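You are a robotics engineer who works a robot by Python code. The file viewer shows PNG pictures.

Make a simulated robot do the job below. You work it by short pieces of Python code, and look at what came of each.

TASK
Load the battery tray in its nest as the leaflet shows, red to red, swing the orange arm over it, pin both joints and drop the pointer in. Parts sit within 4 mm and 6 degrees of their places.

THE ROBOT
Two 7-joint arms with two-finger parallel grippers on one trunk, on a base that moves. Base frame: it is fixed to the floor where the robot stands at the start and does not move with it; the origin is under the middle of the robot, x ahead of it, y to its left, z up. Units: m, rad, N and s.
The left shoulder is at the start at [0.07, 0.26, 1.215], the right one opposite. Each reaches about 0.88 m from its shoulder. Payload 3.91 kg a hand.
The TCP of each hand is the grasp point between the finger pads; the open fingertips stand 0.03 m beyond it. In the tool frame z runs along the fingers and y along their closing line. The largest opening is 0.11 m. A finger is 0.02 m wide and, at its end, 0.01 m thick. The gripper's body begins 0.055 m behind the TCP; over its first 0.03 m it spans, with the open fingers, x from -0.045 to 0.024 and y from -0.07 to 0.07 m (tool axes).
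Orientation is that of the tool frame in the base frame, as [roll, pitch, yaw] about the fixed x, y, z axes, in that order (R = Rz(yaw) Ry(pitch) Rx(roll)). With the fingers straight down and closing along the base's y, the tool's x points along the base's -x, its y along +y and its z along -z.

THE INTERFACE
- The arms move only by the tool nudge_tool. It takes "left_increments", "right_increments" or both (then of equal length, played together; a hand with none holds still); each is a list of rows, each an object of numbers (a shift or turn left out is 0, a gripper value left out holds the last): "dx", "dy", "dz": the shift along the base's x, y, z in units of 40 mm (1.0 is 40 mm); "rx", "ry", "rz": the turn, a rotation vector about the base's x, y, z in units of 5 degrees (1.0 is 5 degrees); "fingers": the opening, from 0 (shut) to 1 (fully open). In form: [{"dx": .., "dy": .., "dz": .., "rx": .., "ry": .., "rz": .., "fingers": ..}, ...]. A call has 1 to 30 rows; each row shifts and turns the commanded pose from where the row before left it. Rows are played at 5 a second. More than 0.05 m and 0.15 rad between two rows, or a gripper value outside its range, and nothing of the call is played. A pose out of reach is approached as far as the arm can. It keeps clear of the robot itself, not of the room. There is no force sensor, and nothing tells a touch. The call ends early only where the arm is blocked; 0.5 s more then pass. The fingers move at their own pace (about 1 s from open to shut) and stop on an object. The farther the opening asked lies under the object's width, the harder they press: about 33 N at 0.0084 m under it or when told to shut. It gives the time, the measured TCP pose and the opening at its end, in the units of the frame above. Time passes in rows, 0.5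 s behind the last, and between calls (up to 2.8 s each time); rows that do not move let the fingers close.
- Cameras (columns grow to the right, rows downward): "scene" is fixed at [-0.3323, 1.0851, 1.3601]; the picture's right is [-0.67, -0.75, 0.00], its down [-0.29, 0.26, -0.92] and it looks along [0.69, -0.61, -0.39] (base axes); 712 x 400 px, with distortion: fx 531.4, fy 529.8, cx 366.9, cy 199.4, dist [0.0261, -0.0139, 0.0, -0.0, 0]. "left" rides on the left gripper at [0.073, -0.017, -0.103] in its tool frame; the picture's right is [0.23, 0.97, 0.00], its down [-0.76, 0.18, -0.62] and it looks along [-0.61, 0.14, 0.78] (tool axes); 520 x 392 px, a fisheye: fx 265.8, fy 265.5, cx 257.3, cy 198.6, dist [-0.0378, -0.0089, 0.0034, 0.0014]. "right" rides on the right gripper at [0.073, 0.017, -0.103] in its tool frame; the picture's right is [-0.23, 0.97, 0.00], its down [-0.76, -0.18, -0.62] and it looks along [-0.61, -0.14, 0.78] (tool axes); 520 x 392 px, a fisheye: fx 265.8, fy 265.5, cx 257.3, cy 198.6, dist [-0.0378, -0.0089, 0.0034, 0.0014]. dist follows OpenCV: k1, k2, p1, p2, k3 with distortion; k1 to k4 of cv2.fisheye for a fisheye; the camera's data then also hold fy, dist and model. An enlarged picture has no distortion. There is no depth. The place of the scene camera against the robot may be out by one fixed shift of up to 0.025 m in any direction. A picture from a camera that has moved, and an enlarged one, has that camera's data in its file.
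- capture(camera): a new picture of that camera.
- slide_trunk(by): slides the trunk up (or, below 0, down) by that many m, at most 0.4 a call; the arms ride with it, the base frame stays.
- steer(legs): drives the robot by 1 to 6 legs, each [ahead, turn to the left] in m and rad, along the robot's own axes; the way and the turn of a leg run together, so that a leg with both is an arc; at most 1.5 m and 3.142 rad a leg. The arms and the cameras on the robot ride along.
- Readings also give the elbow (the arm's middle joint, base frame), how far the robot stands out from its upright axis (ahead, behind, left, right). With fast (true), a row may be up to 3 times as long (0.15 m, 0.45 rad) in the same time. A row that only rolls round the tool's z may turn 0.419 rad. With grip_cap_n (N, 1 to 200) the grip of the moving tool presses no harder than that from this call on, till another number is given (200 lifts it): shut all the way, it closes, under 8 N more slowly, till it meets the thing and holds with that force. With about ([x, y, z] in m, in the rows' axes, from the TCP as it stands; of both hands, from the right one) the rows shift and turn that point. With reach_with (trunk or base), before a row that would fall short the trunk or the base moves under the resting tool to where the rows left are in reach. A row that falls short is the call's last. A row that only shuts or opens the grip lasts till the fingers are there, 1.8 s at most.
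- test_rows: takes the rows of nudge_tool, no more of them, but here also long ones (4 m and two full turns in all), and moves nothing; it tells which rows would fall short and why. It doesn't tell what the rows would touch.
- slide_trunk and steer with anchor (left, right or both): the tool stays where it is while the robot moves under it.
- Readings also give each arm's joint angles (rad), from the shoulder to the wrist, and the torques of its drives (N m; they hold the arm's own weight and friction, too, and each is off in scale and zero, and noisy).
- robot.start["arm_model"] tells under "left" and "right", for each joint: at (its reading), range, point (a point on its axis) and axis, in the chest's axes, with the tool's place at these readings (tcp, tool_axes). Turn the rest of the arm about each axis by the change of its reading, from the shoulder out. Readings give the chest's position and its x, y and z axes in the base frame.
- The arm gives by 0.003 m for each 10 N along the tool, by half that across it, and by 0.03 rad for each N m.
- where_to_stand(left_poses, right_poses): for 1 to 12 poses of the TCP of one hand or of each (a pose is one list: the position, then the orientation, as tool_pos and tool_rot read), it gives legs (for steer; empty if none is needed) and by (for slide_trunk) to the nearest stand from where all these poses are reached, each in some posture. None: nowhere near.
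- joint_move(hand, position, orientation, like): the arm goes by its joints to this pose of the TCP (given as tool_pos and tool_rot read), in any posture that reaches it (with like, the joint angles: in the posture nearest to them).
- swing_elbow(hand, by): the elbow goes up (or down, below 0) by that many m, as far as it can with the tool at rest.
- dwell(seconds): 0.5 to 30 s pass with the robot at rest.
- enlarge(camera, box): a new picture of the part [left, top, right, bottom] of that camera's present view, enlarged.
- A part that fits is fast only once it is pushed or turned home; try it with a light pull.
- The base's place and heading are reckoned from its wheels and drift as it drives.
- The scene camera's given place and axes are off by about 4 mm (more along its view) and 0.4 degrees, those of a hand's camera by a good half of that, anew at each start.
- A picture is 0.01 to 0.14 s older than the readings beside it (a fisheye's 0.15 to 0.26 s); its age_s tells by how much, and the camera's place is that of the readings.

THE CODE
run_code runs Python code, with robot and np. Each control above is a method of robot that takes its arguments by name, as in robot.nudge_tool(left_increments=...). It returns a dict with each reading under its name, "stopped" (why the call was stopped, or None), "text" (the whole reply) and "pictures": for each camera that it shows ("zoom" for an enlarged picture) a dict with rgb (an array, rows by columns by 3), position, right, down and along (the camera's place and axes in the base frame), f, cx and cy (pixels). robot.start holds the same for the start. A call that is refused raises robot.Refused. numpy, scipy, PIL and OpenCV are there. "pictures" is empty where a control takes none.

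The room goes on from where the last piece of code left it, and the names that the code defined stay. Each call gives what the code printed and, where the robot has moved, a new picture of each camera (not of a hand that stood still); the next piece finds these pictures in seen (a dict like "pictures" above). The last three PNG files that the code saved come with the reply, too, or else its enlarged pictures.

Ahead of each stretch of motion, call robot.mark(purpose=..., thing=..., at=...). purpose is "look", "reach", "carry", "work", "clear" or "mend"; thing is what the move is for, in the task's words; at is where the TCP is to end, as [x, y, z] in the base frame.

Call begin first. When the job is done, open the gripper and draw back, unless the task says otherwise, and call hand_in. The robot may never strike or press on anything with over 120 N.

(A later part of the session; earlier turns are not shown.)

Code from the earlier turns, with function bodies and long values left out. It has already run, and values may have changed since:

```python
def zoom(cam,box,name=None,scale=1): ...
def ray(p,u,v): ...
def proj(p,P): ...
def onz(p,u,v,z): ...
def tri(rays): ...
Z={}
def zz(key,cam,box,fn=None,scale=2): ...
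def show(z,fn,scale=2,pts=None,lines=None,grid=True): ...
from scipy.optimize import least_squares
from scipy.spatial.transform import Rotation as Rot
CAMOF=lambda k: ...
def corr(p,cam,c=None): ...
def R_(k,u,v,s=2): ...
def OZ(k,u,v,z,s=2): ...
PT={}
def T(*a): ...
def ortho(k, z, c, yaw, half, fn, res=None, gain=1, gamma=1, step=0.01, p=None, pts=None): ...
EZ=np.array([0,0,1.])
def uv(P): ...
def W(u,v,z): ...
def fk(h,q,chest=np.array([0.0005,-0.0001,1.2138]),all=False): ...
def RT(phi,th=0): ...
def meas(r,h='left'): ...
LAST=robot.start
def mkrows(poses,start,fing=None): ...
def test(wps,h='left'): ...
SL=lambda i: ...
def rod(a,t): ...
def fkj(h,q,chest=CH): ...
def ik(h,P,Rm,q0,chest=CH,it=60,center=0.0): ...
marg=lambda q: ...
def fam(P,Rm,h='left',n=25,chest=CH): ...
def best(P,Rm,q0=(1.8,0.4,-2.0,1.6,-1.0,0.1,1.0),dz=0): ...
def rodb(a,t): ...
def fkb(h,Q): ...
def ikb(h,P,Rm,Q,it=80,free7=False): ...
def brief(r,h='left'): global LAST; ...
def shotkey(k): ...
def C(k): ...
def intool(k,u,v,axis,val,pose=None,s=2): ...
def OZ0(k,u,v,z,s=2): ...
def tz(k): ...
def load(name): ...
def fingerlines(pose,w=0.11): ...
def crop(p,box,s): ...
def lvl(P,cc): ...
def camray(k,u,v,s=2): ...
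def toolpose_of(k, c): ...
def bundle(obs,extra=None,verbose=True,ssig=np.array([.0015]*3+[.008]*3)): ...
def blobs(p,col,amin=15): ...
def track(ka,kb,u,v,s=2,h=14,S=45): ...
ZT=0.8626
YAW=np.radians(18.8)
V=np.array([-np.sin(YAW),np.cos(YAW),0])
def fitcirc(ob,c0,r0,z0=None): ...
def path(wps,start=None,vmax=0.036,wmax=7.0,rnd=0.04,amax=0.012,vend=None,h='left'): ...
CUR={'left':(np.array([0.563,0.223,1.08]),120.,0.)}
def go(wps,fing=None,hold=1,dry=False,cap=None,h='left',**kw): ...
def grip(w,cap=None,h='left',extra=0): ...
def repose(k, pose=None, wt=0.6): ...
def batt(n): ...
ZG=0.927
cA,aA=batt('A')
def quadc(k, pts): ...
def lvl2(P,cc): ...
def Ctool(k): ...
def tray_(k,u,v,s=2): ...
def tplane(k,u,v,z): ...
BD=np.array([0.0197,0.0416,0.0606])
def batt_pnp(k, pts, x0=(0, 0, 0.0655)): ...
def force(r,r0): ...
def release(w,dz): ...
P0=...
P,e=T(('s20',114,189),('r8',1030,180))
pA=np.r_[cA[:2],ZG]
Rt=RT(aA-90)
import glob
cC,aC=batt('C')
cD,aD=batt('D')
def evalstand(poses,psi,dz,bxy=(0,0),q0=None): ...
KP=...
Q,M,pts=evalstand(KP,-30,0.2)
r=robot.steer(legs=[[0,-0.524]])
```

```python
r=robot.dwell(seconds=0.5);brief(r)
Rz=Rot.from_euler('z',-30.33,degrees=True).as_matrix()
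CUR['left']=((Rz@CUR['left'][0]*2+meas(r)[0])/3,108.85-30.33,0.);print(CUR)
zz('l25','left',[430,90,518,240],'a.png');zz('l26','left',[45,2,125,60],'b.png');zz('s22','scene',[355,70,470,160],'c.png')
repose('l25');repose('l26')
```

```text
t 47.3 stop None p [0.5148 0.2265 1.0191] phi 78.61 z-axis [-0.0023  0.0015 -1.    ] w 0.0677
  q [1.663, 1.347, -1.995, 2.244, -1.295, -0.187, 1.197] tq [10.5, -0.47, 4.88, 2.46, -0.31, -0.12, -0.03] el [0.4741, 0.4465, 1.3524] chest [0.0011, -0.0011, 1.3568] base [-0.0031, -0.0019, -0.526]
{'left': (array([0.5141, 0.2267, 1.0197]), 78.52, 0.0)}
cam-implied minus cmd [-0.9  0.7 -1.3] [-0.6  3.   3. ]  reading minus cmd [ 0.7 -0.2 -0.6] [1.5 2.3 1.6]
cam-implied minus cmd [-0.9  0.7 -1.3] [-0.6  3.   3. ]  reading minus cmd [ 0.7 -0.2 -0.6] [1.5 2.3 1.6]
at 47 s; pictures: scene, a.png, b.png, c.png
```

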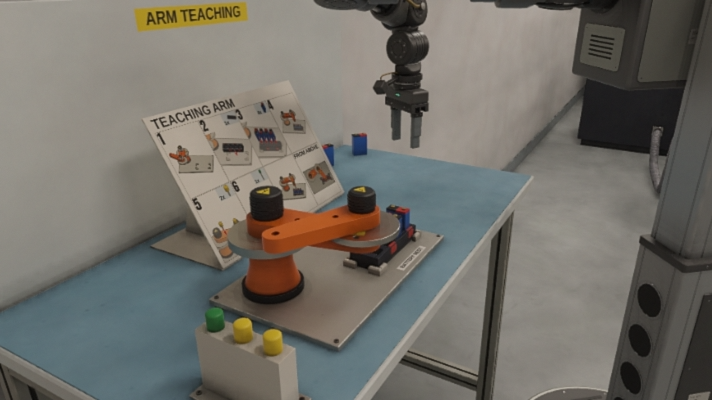

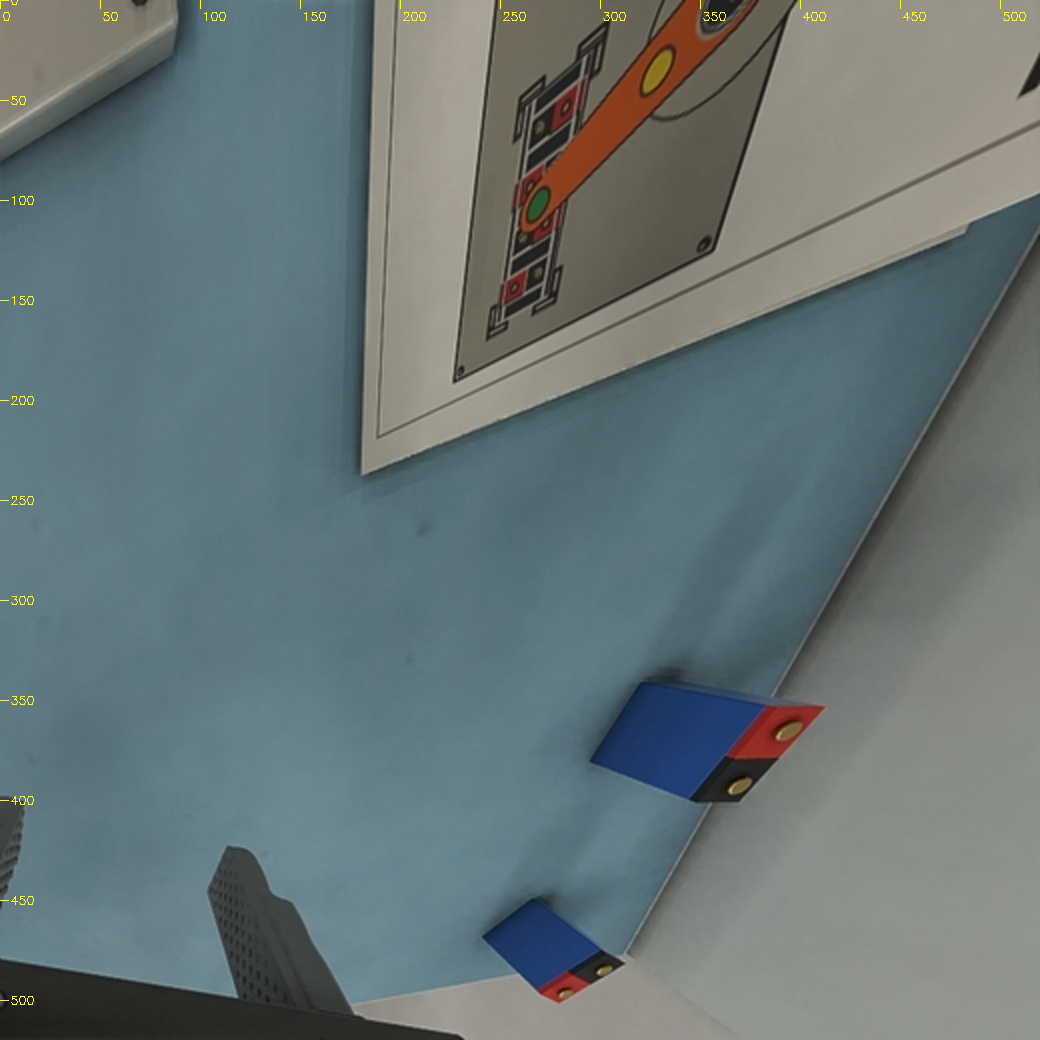

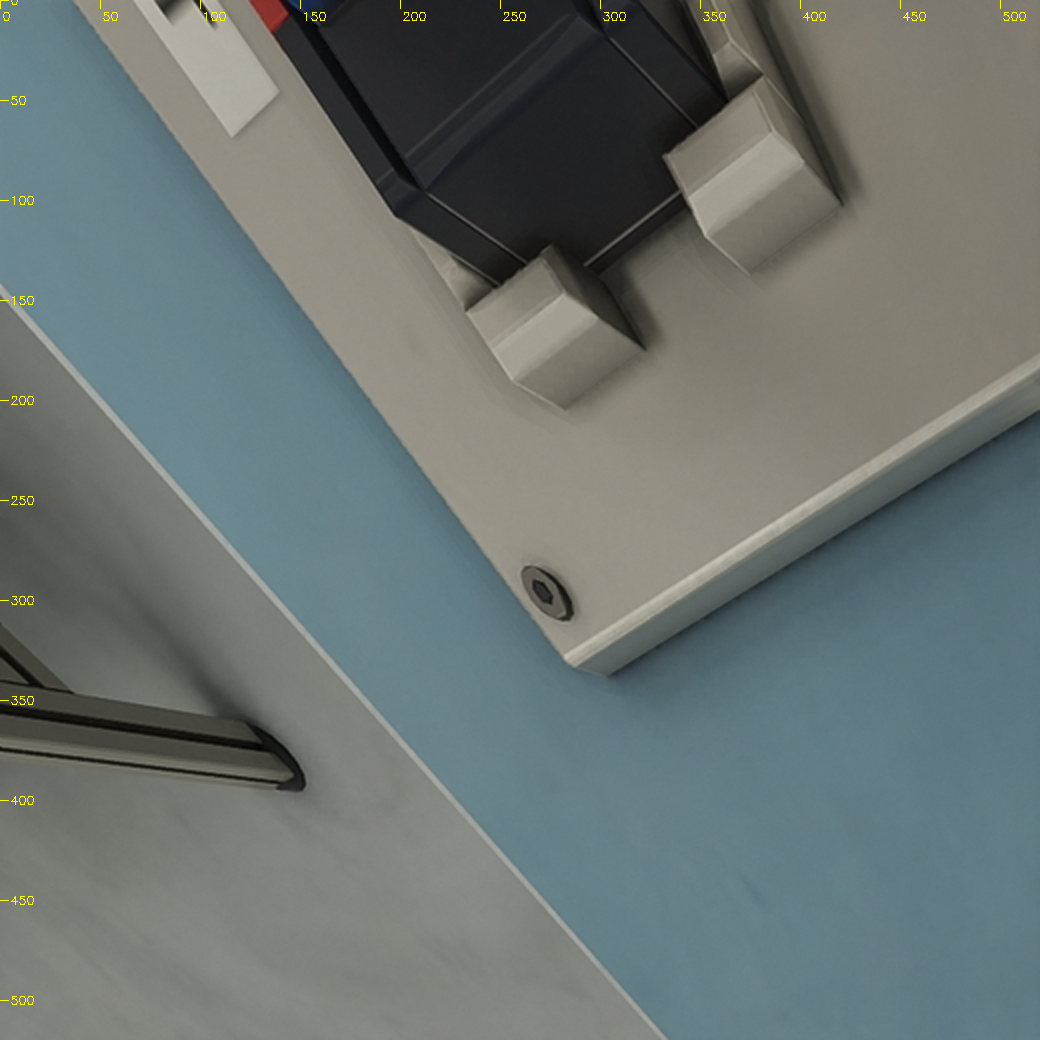

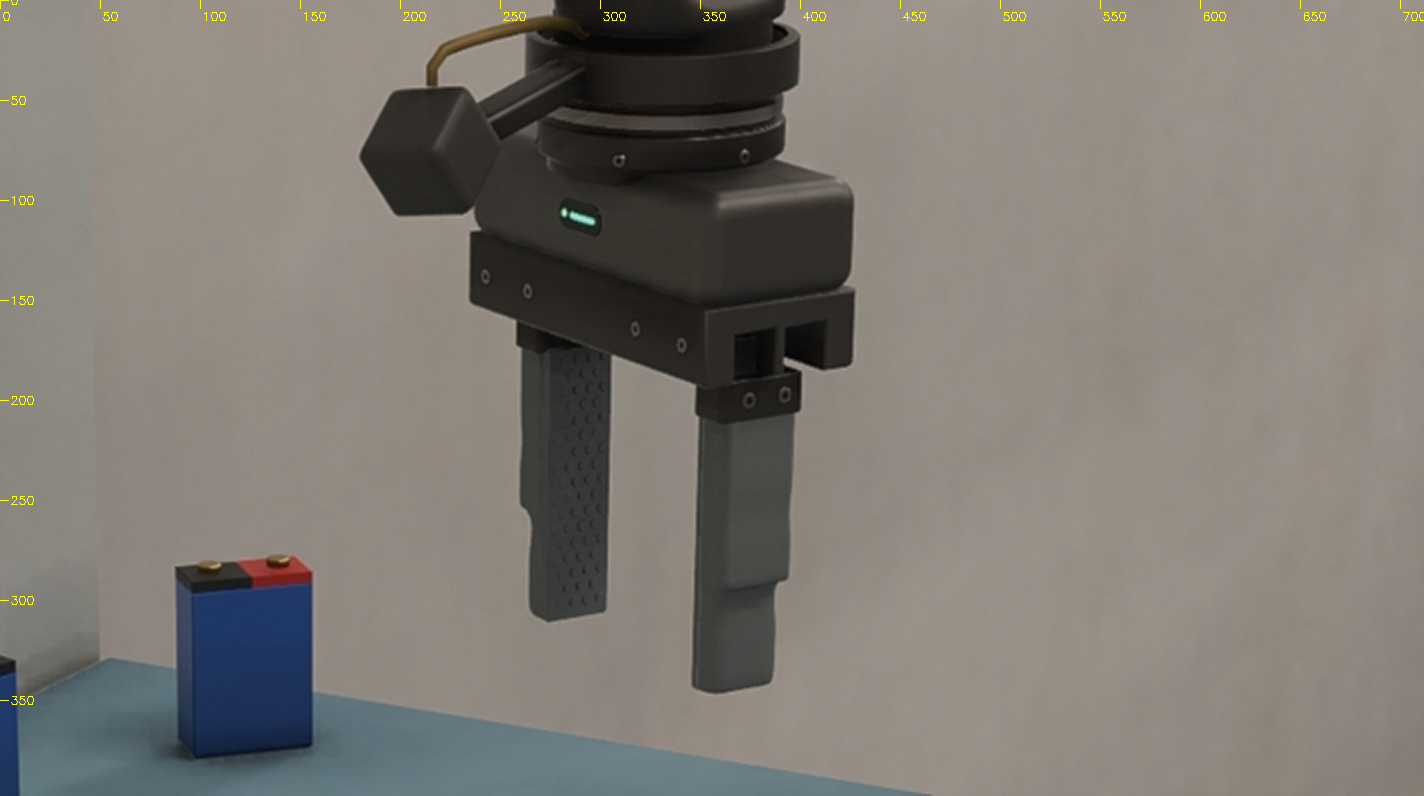

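```python
def register(ob):
    # ob: [(name,key,u,v)] ; gives map->reported planar transform (dx,dy,dpsi,dz) with small tilt allowed
    rays=[(PT[n],)+R_(k,u,v) for n,k,u,v in ob];c=np.mean([r[1] for r in rays],0)
    def f(x):
        Rm=Rot.from_rotvec([x[4],x[5],0]).as_matrix();r=[]
        for P,o,d in rays:
            q=Rot.from_rotvec([0,0,x[2]]).apply(P)+[x[0],x[1],x[3]];r+=list(np.cross(q-o,Rm@d)/0.0005)
        return np.r_[r,x[3]/0.0008,x[4:]/0.002]
    s=least_squares(f,np.zeros(6),x_scale=0.001);print('fit',np.round(s.x*1000,2),'res',np.round(np.linalg.norm(s.fun[:-3].reshape(-1,3),axis=1)*0.5,2));return s.x
REG=register([('sNR','l26',543,591),('LNR','l26',232,137),('LFR','l26',279,92),('Dr','l25',789,731),('Db','l25',740,785),('Cb','l25',604,971),('Cr','l25',565,994),('Cbot1','l25',534,898),('Cbot2','l25',483,937)])
M2R=lambda P:Rot.from_rotvec([0,0,REG[2]]).apply(P)+[REG[0],REG[1],0]
for n,P in [('nest',W(0,0,0)),('C',cC),('D',cD)]:print(n,np.round((M2R(P)-P)*1000,1))
d=OZ('l25',645,682,0.862)-OZ('l25',590,762,0.862);print('D',np.degrees(np.arctan2(d[1],d[0])),np.linalg.norm(d))
d=OZ('l25',534,898,0.862)-OZ('l25',483,937,0.862);print('C',np.degrees(np.arctan2(d[1],d[0])),np.linalg.norm(d))
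```

```text
fit [-1.48  0.9  -0.53  0.01  0.05  1.33] res [0.58 0.38 0.47 0.42 0.48 0.4  0.51 0.21 0.44]
nest [-1.2  0.7  0. ]
C [-1.4  0.5  0. ]
D [-1.3  0.5  0. ]
D 90.83796814055442 0.04178430163976439
C 66.57284090779817 0.04128986356384711
at 47 s; pictures: none, as the robot has not moved
```

```python
def leanTCP(c,phi,th,ztop):
    return np.r_[c[:2],ztop-0.013]-0.016*RT(phi,th)[:,2]
WR=lambda u,v,z:M2R(W(u,v,z))
GD=leanTCP(M2R(cD),1.5,25,0.922);GC=leanTCP(M2R(cC),-24.3,15,0.922)
zD=RT(1.5,25)[:,2];zC=RT(-24.3,15)[:,2]
S2=leanTCP(WR(-0.0005,0.0185,0),108.8,25,0.935);S1=leanTCP(WR(-0.0005,0.0555,0),108.8,15,0.935)
print(GD,GC,S2,S1)
toD=[(GD-0.075*zD,1.5,25),(GD,1.5,25)]
Dto2=[(GD-0.06*zD,1.5,25),(WR(0.17,-0.30,0.99),35,25),(WR(0.11,-0.02,0.985),108.8,25),(S2+EZ*0.04,108.8,25),(S2+EZ*0.033,108.8,25)]
go(toD+Dto2+[(S2,108.8,25)],dry=True)
toC=[(S2+EZ*0.06,108.8,25),(WR(0.14,-0.28,1.0),40,20),(GC-0.075*zC,-24.3,15),(GC,-24.3,15)]
Cto1=[(GC-0.06*zC,-24.3,15),(WR(0.15,-0.30,1.0),30,15),(WR(0.09,0.02,1.0),108.8,15),(S1+EZ*0.04,108.8,15),(S1,108.8,15)]
go([(WR(0.11,-0.02,0.985),108.8,25)]+toC+Cto1,dry=True)
```

```text
[0.794  0.2455 0.9235] [0.8181 0.1052 0.9245] [0.3175 0.4857 0.9365] [0.3048 0.5232 0.9375]
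39 rows; left hand would fall short: row 22, 23, 24, 25, 26, 27 (row 22: joint 3, 5 at its end (1 is at the shoulder); short by 0.027 m and 0.122 rad; another posture of the arm reaches the last pose; with reach_with the robot looks for a place from which the rows are in reach)
59 rows; left hand would fall short: row 15, 16, 17, 18 (row 15: joint 1, 2 at its end (1 is at the shoulder); short by 0.01 m and 0.035 rad; another posture of the arm reaches the last pose; with reach_with the robot looks for a place from which the rows are in reach)
at 47 s; pictures: scene
```

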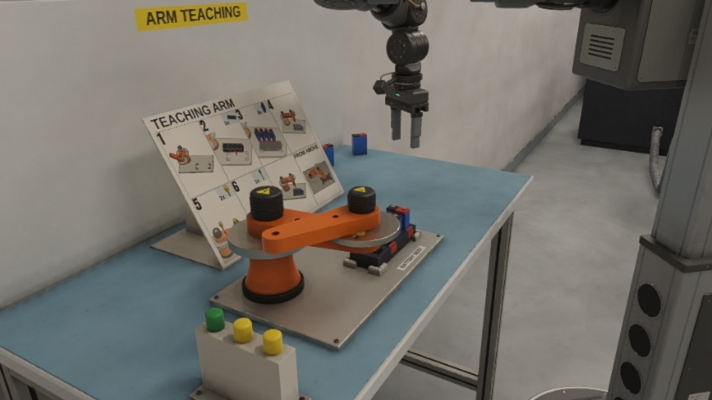

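```python
def tst(wps):
    t=robot.test_rows(left_increments=mkrows([(np.array(w[0]),RT(*w[1:])) for w in wps],(CUR['left'][0],RT(*CUR['left'][1:]))))['text']
    return t.replace('left hand would fall short:','').replace('(1 is at the shoulder)','').replace('with reach_with the robot looks for a place from which the rows are in reach','')
def route(thm,phm,um,zm):
    a=[(GD-0.06*zD,1.5,25),(GD,1.5,25),(GD-0.06*zD,1.5,25)]
    m=[(WR(0.17,-0.28,zm),phm[0],thm[0]),(WR(um+0.02,-0.12,zm),phm[1],thm[1]),(WR(um,0.0,zm),phm[2],thm[2])]
    b=[(S2+EZ*0.04,108.8,25),(S2,108.8,25),(S2+EZ*0.05,108.8,25)]
    c=[(GC-0.06*zC,-24.3,15),(GC,-24.3,15),(GC-0.06*zC,-24.3,15)]
    m2=[(p,a_,min(t,15)) for p,a_,t in m]
    d=[(S1+EZ*0.04,108.8,15),(S1,108.8,15),(S1+EZ*0.06,108.8,15)]
    return a+m+b+m[::-1]+c+m2+d
for thm in [(25,25,25),(10,10,15),(0,0,10)]:
    for phm in [(35,80,108.8),(20,40,80),(60,108.8,108.8)]:
        for um in (0.08,0.13):
            print(thm,phm,um,tst(route(thm,phm,um,0.985)))
```

```text
(25, 25, 25) (35, 80, 108.8) 0.08  row 6, 7, 11, 13, 14, 15, 16 (row 6: joint 3, 5 at its end ; short by 0.12 m and 0.506 rad; another posture of the arm reaches the last pose; )
(25, 25, 25) (35, 80, 108.8) 0.13  row 6, 7, 11, 13, 14, 15, 16 (row 6: joint 3, 5 at its end ; short by 0.108 m and 0.454 rad; another posture of the arm reaches the last pose; )
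(25, 25, 25) (20, 40, 80) 0.08 every row is in reach
(25, 25, 25) (20, 40, 80) 0.13 every row is in reach
(25, 25, 25) (60, 108.8, 108.8) 0.08  row 6, 7, 11, 13, 14, 15, 16 (row 6: joint 3, 5 at its end ; short by 0.113 m and 0.0 rad; another posture of the arm reaches the last pose; )
(25, 25, 25) (60, 108.8, 108.8) 0.13  row 6, 7, 11, 13, 14, 15, 16 (row 6: joint 3, 5 at its end ; short by 0.099 m and 0.0 rad; another posture of the arm reaches the last pose; )
(10, 10, 15) (35, 80, 108.8) 0.08 every row is in reach
(10, 10, 15) (35, 80, 108.8) 0.13 every row is in reach
(10, 10, 15) (20, 40, 80) 0.08 every row is in reach
(10, 10, 15) (20, 40, 80) 0.13 every row is in reach
(10, 10, 15) (60, 108.8, 108.8) 0.08 every row is in reach
(10, 10, 15) (60, 108.8, 108.8) 0.13 every row is in reach
(0, 0, 10) (35, 80, 108.8) 0.08 every row is in reach
(0, 0, 10) (35, 80, 108.8) 0.13 every row is in reach
(0, 0, 10) (20, 40, 80) 0.08 every row is in reach
(0, 0, 10) (20, 40, 80) 0.13 every row is in reach
(0, 0, 10) (60, 108.8, 108.8) 0.08 every row is in reach
(0, 0, 10) (60, 108.8, 108.8) 0.13 every row is in reach
at 47 s; pictures: scene
```

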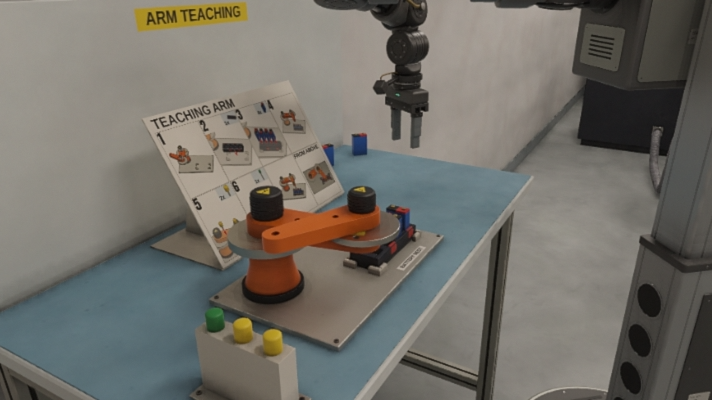

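```python
robot.mark(purpose='reach',thing='battery',at=GD.tolist())
r=go([(GD-0.085*zD,1.5,25),(GD,1.5,25)],rnd=0.035,hold=3)
zz('l27','left',[175,40,375,240],'a.png');repose('l27');zz('s23','scene',[270,60,400,175],'b.png')
```

```text
21 rows; every row is in reach
t 51.5 stop None p [0.7949 0.246  0.9222] phi 1.72 z-axis [ 0.4221  0.0133 -0.9064] w 0.0677
  q [1.41, 1.037, -2.094, 1.25, -0.62, -0.206, -0.752] tq [19.04, 3.99, 4.74, -0.65, 0.31, -0.43, -0.11] el [0.5304, 0.3524, 1.308] chest [0.001, -0.0009, 1.3568] base [-0.0031, -0.0019, -0.526]
  err mm [ 0.9  0.5 -1.3]
cam-implied minus cmd [-1.2  0.1 -0.8] [-1.3  4.8  3.9]  reading minus cmd [ 0.9  0.5 -1.3] [0.5 0.3 4.1]
at 52 s; pictures: scene, left, a.png, b.png
```

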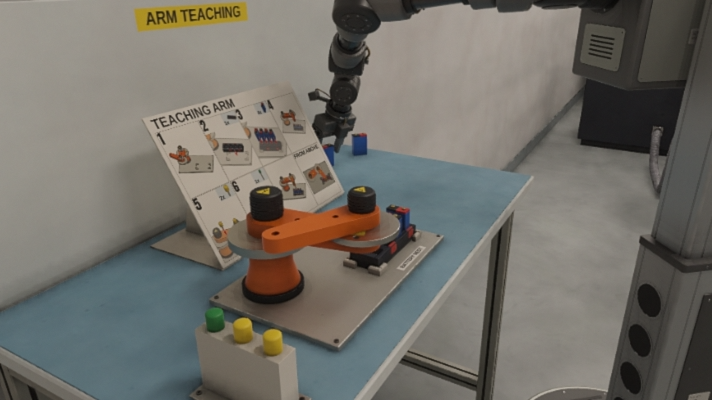

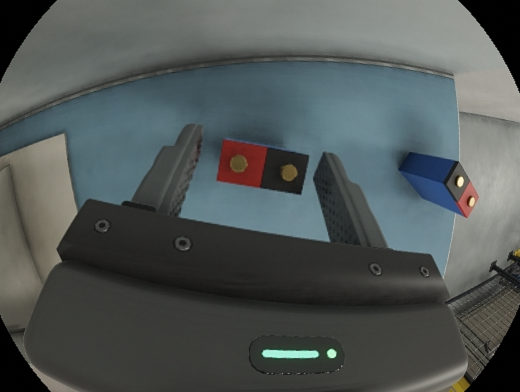

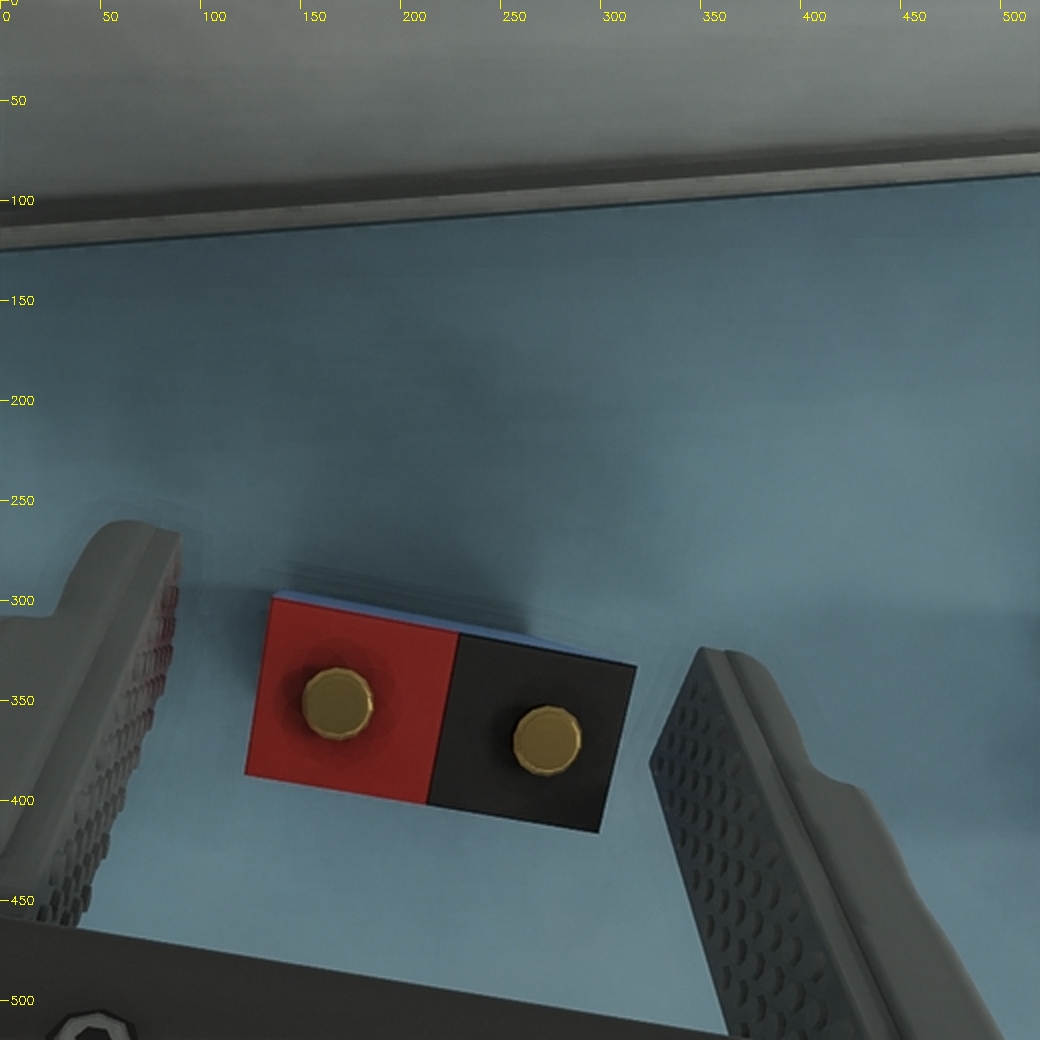

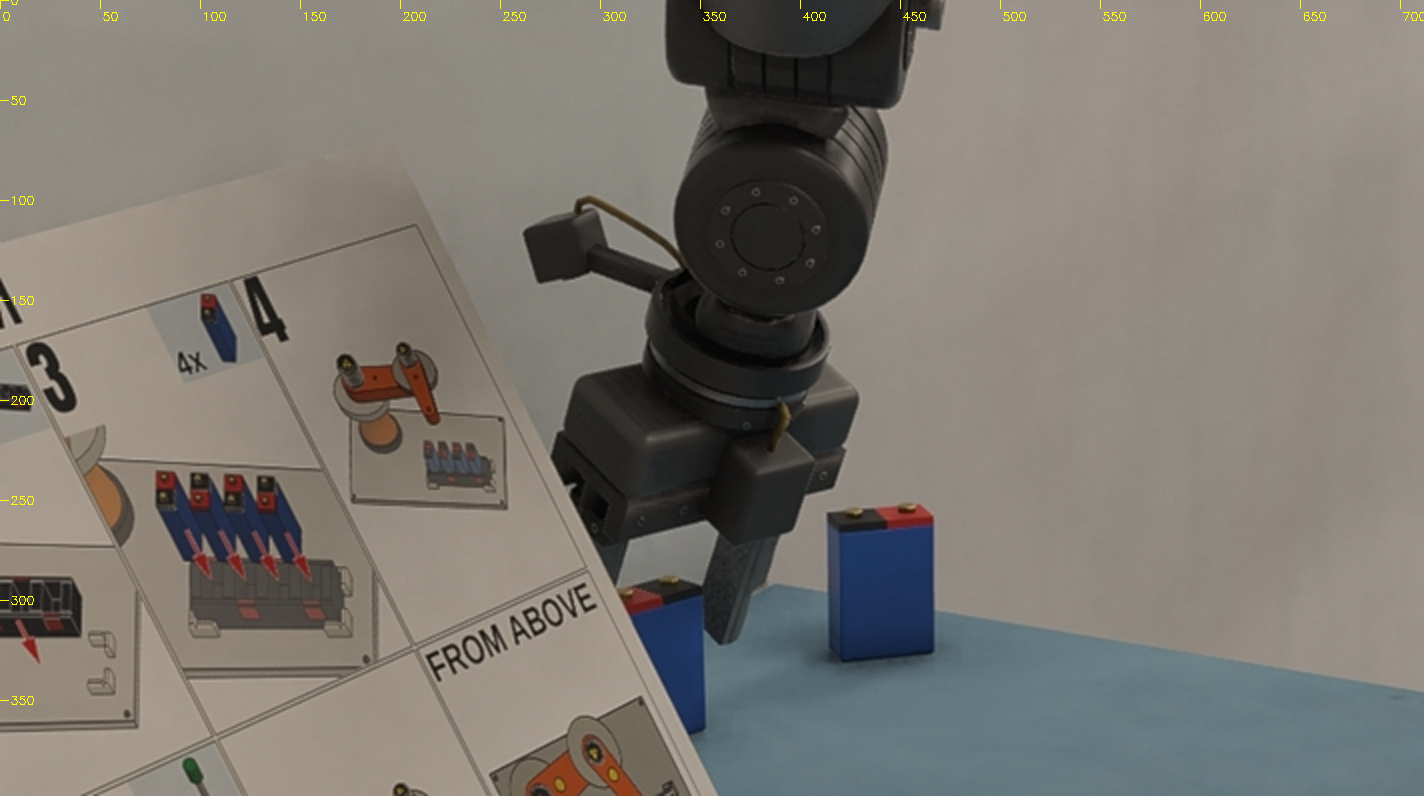

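```python
def batt_pnp2(k,pts,th):
    R0=RT(0,th).T@RT(0,0)   # upright battery seen from a leaning tool
    rays={c:tray_(k,*p) for c,p in pts.items()}
    def f(x):
        Rm=Rot.from_rotvec(x[3:]).as_matrix()@R0;r=[]
        for c,(o,d) in rays.items():
            q=x[:3]+Rm@np.array([c[0]*BD[0]/2,c[1]*BD[1]/2,-c[2]*BD[2]]);r+=list(np.cross(q-o,d)/0.00015)
        return np.r_[r,x[3:]/0.02]
    s=least_squares(f,np.r_[0,0,0.06,0,0,0],x_scale=0.001);print('battery bottom, upright axes',np.round(R0.T@s.x[:3]*1000,2),'turn deg',np.round(np.degrees(R0.T@s.x[3:]),2),'rms',np.round(np.sqrt(np.mean(s.fun[:-3]**2))*0.15,2));return s.x
xb=batt_pnp2('l27',{(1,-1,1):(273,597),(1,1,1):(637,666),(-1,1,1):(598,833),(-1,-1,1):(245,773),(1,-1,0):(283,590),(1,1,0):(528,632)},25)
zz('l28','left',[390,135,490,230],'c.png');repose('l28')
r=grip(0.0,cap=25)
if 0.036<r['left_grip_width']<0.044:
    bot=RT(108.8,25)@xb[:3];S2=WR(-0.0005,0.0185,0.875)-bot;print('S2',S2)
    robot.mark(purpose='carry',thing='battery',at=S2.tolist())
    MID=[(WR(0.17,-0.28,0.99),25,14),(WR(0.105,-0.12,0.99),60,12),(WR(0.085,0.012,0.988),100,19)]
    r=go([(GD+EZ*0.05-0.012*np.array([1,0,0]),1.5,25)]+MID+[(S2+EZ*0.048,108.8,25),(S2+EZ*0.033,108.8,25)],rnd=[0.03,0.06,0.06,0.045,0.012],hold=3,vmax=0.042,wmax=8)
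    if r:
        zz('l29','left',[175,40,375,240],'a.png');repose('l29');zz('s24','scene',[345,190,445,270],'b.png')
```

```text
battery bottom, upright axes [ 7.54 -1.06 61.5 ] turn deg [ 0.36  0.22 -1.45] rms 0.16
cam-implied minus cmd [-1.2  0.1 -0.8] [-1.3  4.8  3.9]  reading minus cmd [ 0.9  0.5 -1.3] [0.5 0.3 4.1]
t 53.8 stop None p [0.7948 0.2448 0.9219] phi 1.72 z-axis [ 0.4203  0.0132 -0.9073] w 0.0417
  q [1.41, 1.037, -2.093, 1.25, -0.623, -0.204, -0.752] tq [19.39, 4.26, 5.07, -0.39, 0.31, -0.59, -0.01] el [0.5288, 0.3524, 1.3082] chest [0.0013, -0.0009, 1.3568] base [-0.0031, -0.0019, -0.526]
  err mm [ 0.8 -0.7 -1.6]
S2 [0.3188 0.4853 0.9365]
25 rows; every row is in reach
t 58.9 stop None p [0.3187 0.4863 0.969 ] phi 109.03 z-axis [-0.1423  0.4015 -0.9047] w 0.0417
  q [1.117, 1.841, -2.079, 2.299, -1.189, -0.628, 1.323] tq [-0.25, 10.02, 2.09, 3.19, -1.22, -0.29, -0.07] el [0.318, 0.5479, 1.3738] chest [0.0008, -0.0007, 1.3565] base [-0.0031, -0.0019, -0.526]
  err mm [-0.1  1.  -0.5]
cam-implied minus cmd [-1.2  0.5 -0.1] [1.  2.3 4.3]  reading minus cmd [-0.1  1.  -0.5] [2.4 4.3 5.6]
at 59 s; pictures: scene, left, c.png, a.png, b.png
```

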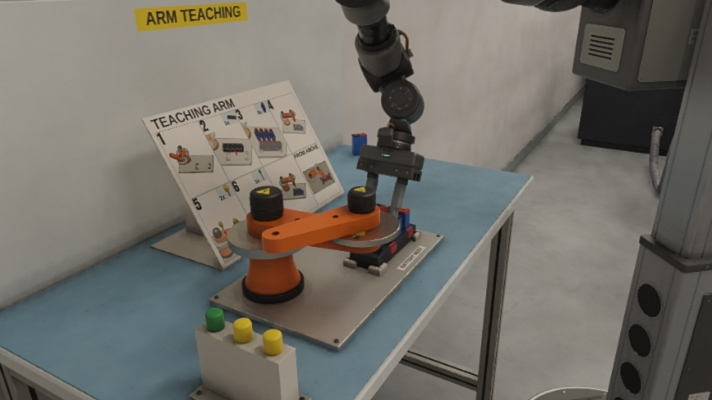

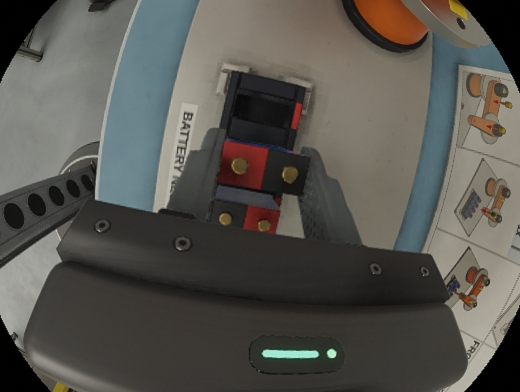

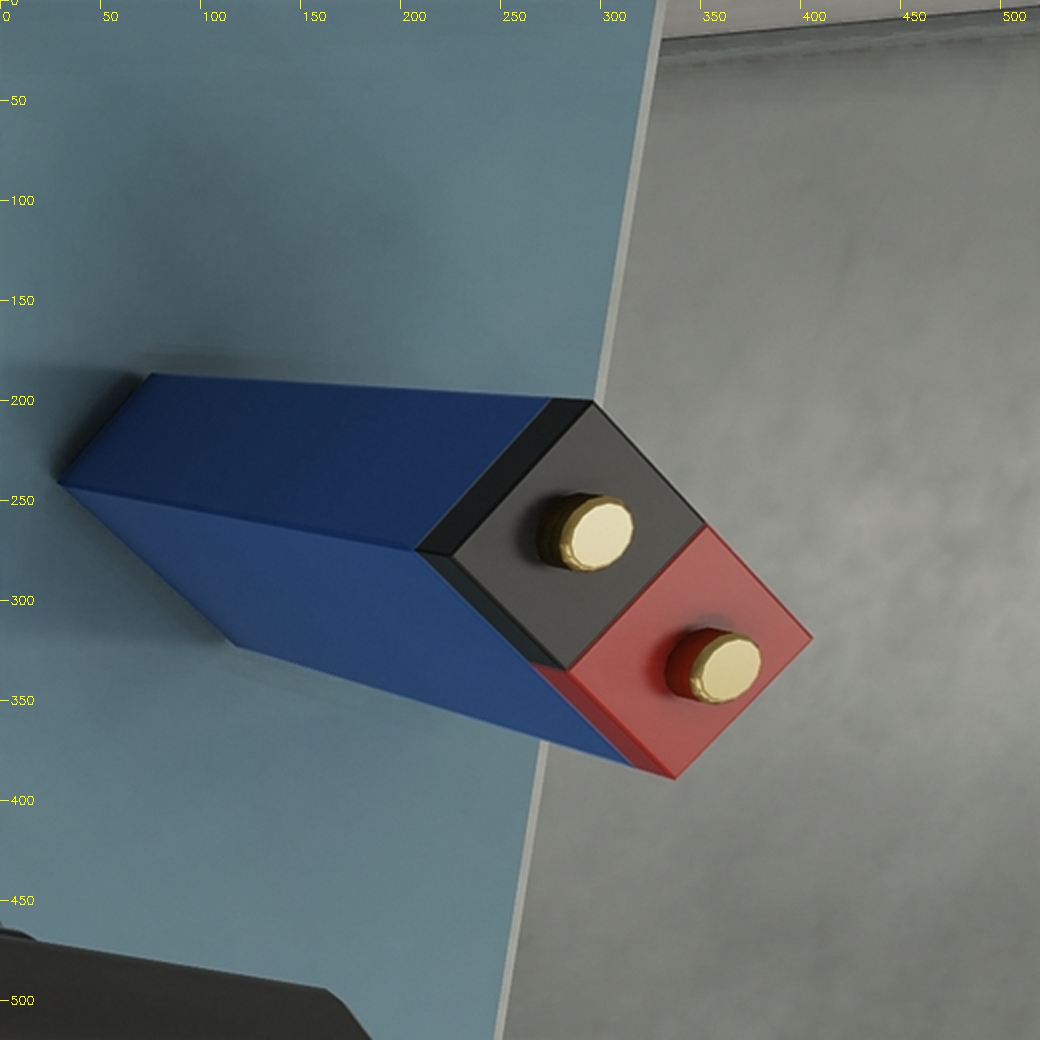

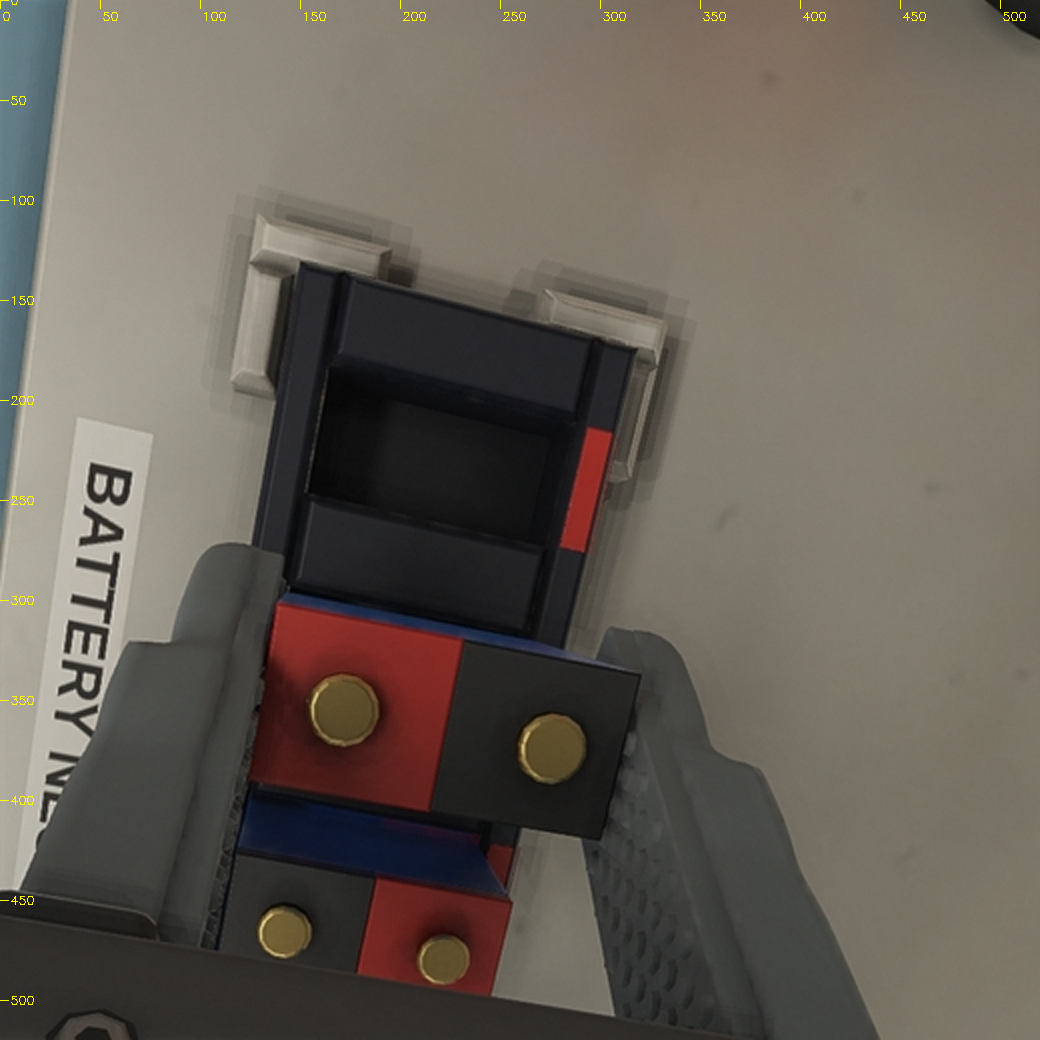

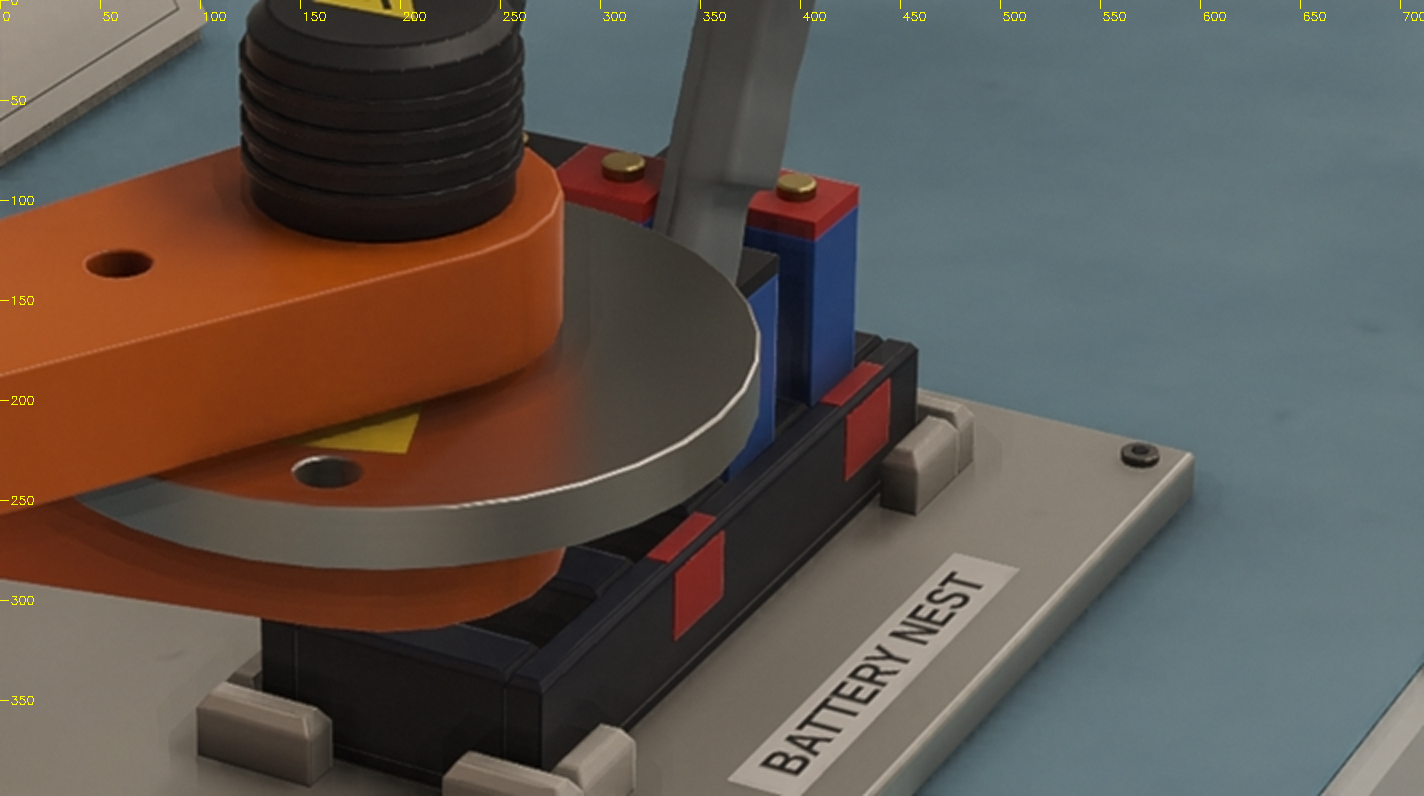

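```python
xb=batt_pnp2('l29',{(1,-1,1):(280,602),(1,1,1):(641,675),(-1,1,1):(600,839),(-1,-1,1):(249,780),(1,-1,0):(290,592),(1,1,0):(535,641)},25)
p,Rt=Z['l29']['tool'];bb=uv(p+Rt@xb[:3]);print('battery bottom uv',bb)
print('bottom corners',[uv(OZ('l29',*a,bb[2])) for a in [(290,592),(535,641)]])
m1=uv(OZ(*quadc('l29',[(588,427),(613,432),(584,552),(560,547)]),0.8972));print('m1',m1,'slot2 v',m1[1]-0.037)
print('tray corners',[uv(OZ('l29',*a,0.896)) for a in [(301,261),(637,348)]],'label',[uv(OZ('l29',*a,0.870)) for a in [(78,417),(154,434)]],uv(PT['LNL']),uv(PT['LFL']))
ortho('l29',0.8972,W(0,0.035,0),YAW,(0.04,0.06),'a.png',gain=1.6,gamma=0.7)
zz('l30','left',[400,0,500,70],'b.png');repose('l30')
```

```text
battery bottom, upright axes [ 6.9   0.11 61.66] turn deg [-0.14  0.25 -0.73] rms 0.09
battery bottom uv [-0.0005  0.0194  0.9077]
bottom corners [array([-0.0213,  0.0289,  0.9077]), array([0.0201, 0.0295, 0.9077])]
m1 [0.0251 0.056  0.8972] slot2 v 0.018982130308672455
tray corners [array([-0.0292,  0.0803,  0.896 ]), array([0.0282, 0.0803, 0.896 ])] label [array([-0.0657,  0.0512,  0.87  ]), array([-0.0517,  0.0513,  0.87  ])] [-0.0652  0.0507  0.87  ] [-0.0513  0.0508  0.87  ]
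cam-implied minus cmd [-1.2  0.5 -0.1] [1.  2.3 4.3]  reading minus cmd [-0.1  1.  -0.5] [2.4 4.3 5.6]
at 59 s; pictures: a.png, b.png
```

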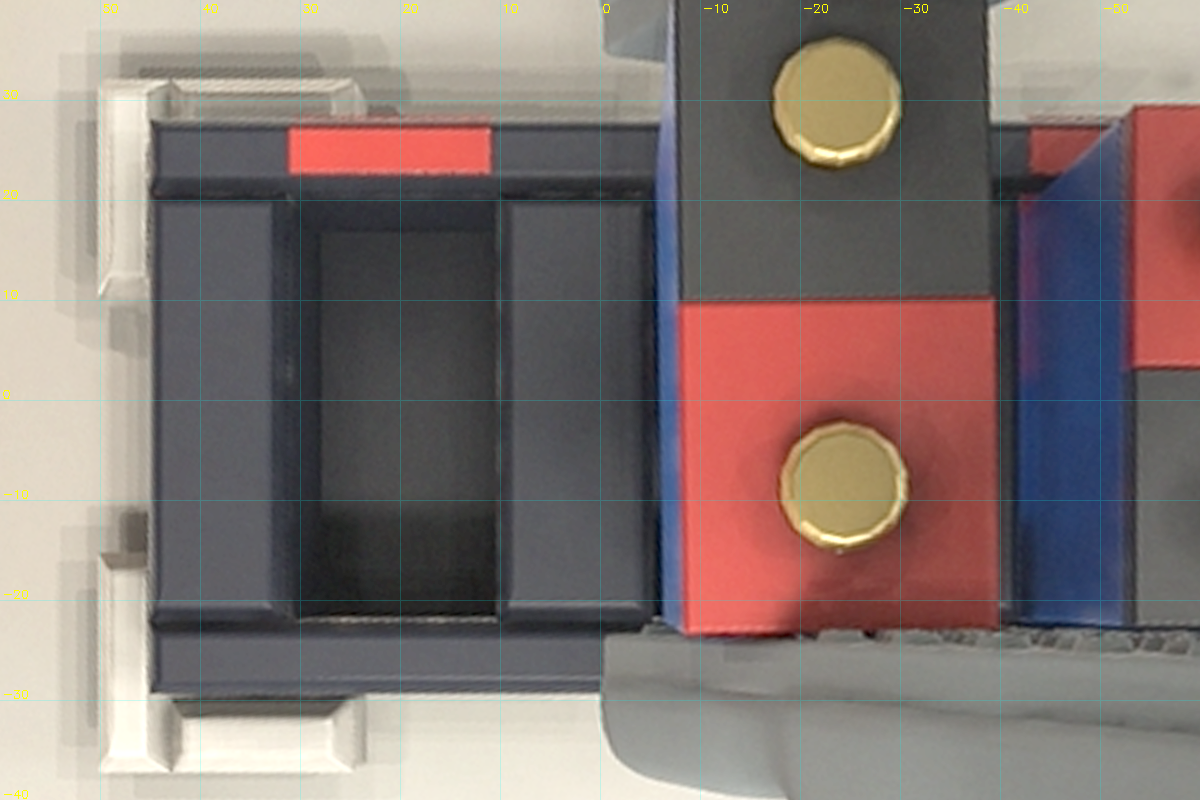

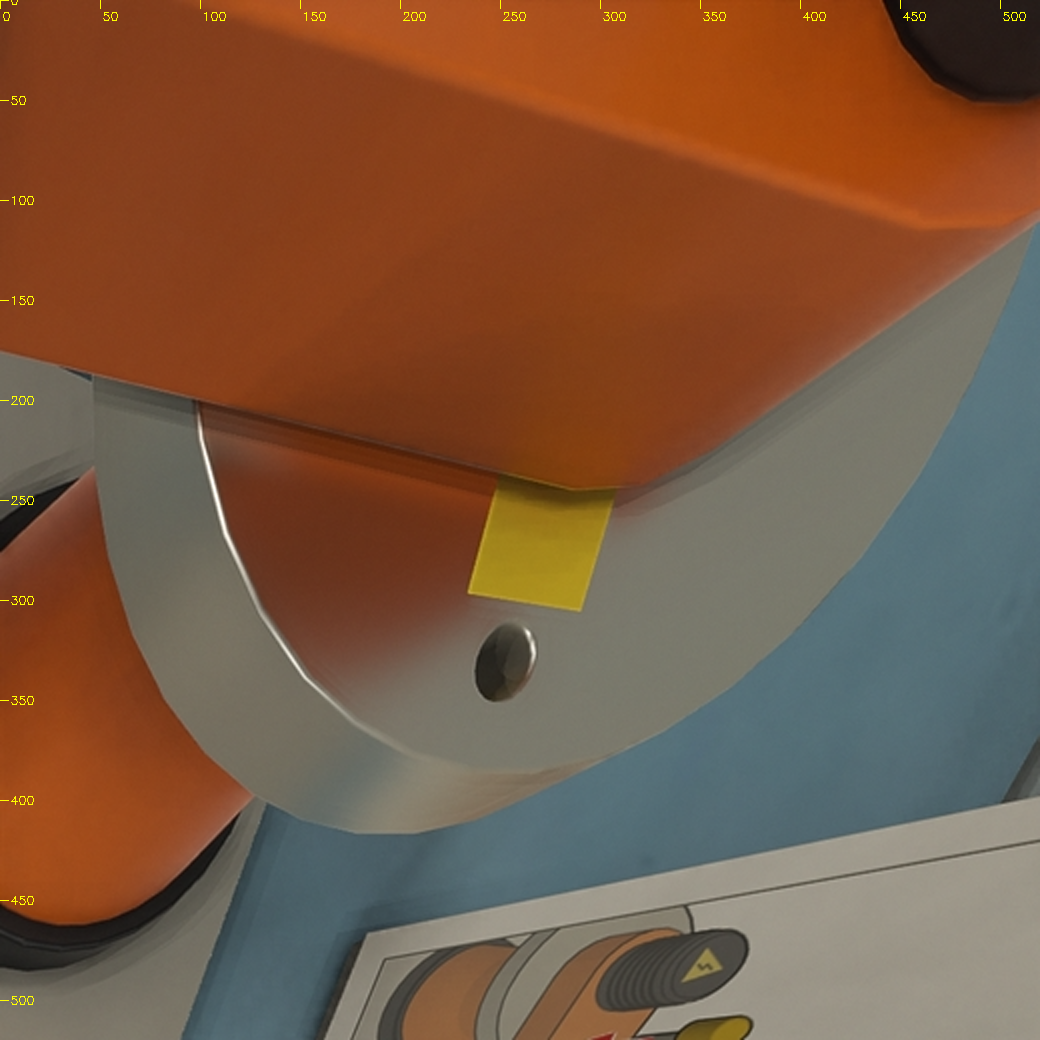

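```python
r0=LAST;P0=CUR['left'][0]-0.0004*V;zs_=P0[2]-(0.9077-0.875)
r=go([(P0-EZ*0.005,108.1,25),(np.r_[P0[:2],zs_-0.003],108.1,25)],rnd=0.002,vend=(0.03,0.006),hold=2);force(r,r0)
zz('l31','left',[175,40,375,240],'a.png');repose('l31');zz('s25','scene',[345,190,445,270],'b.png')
```

```text
9 rows; every row is in reach
t 60.9 stop None p [0.3192 0.4849 0.9367] phi 108.17 z-axis [-0.1352  0.4068 -0.9035] w 0.0417
  q [1.089, 1.744, -2.194, 2.22, -1.028, -0.679, 1.285] tq [1.47, 7.87, 1.76, 4.48, 0.3, 0.47, -0.03] el [0.3422, 0.5352, 1.3607] chest [0.0002, 0.001, 1.3568] base [-0.0031, -0.0019, -0.526]
  err mm [ 0.3 -0.   2.9]
  contact force est [-1.5  4.5  8.7]
cam-implied minus cmd [-0.9 -0.7  3.5] [5.5 4.4 2.6]  reading minus cmd [ 0.3 -0.   2.9] [5.9 3.4 2. ]
at 61 s; pictures: scene, left, a.png, b.png
```

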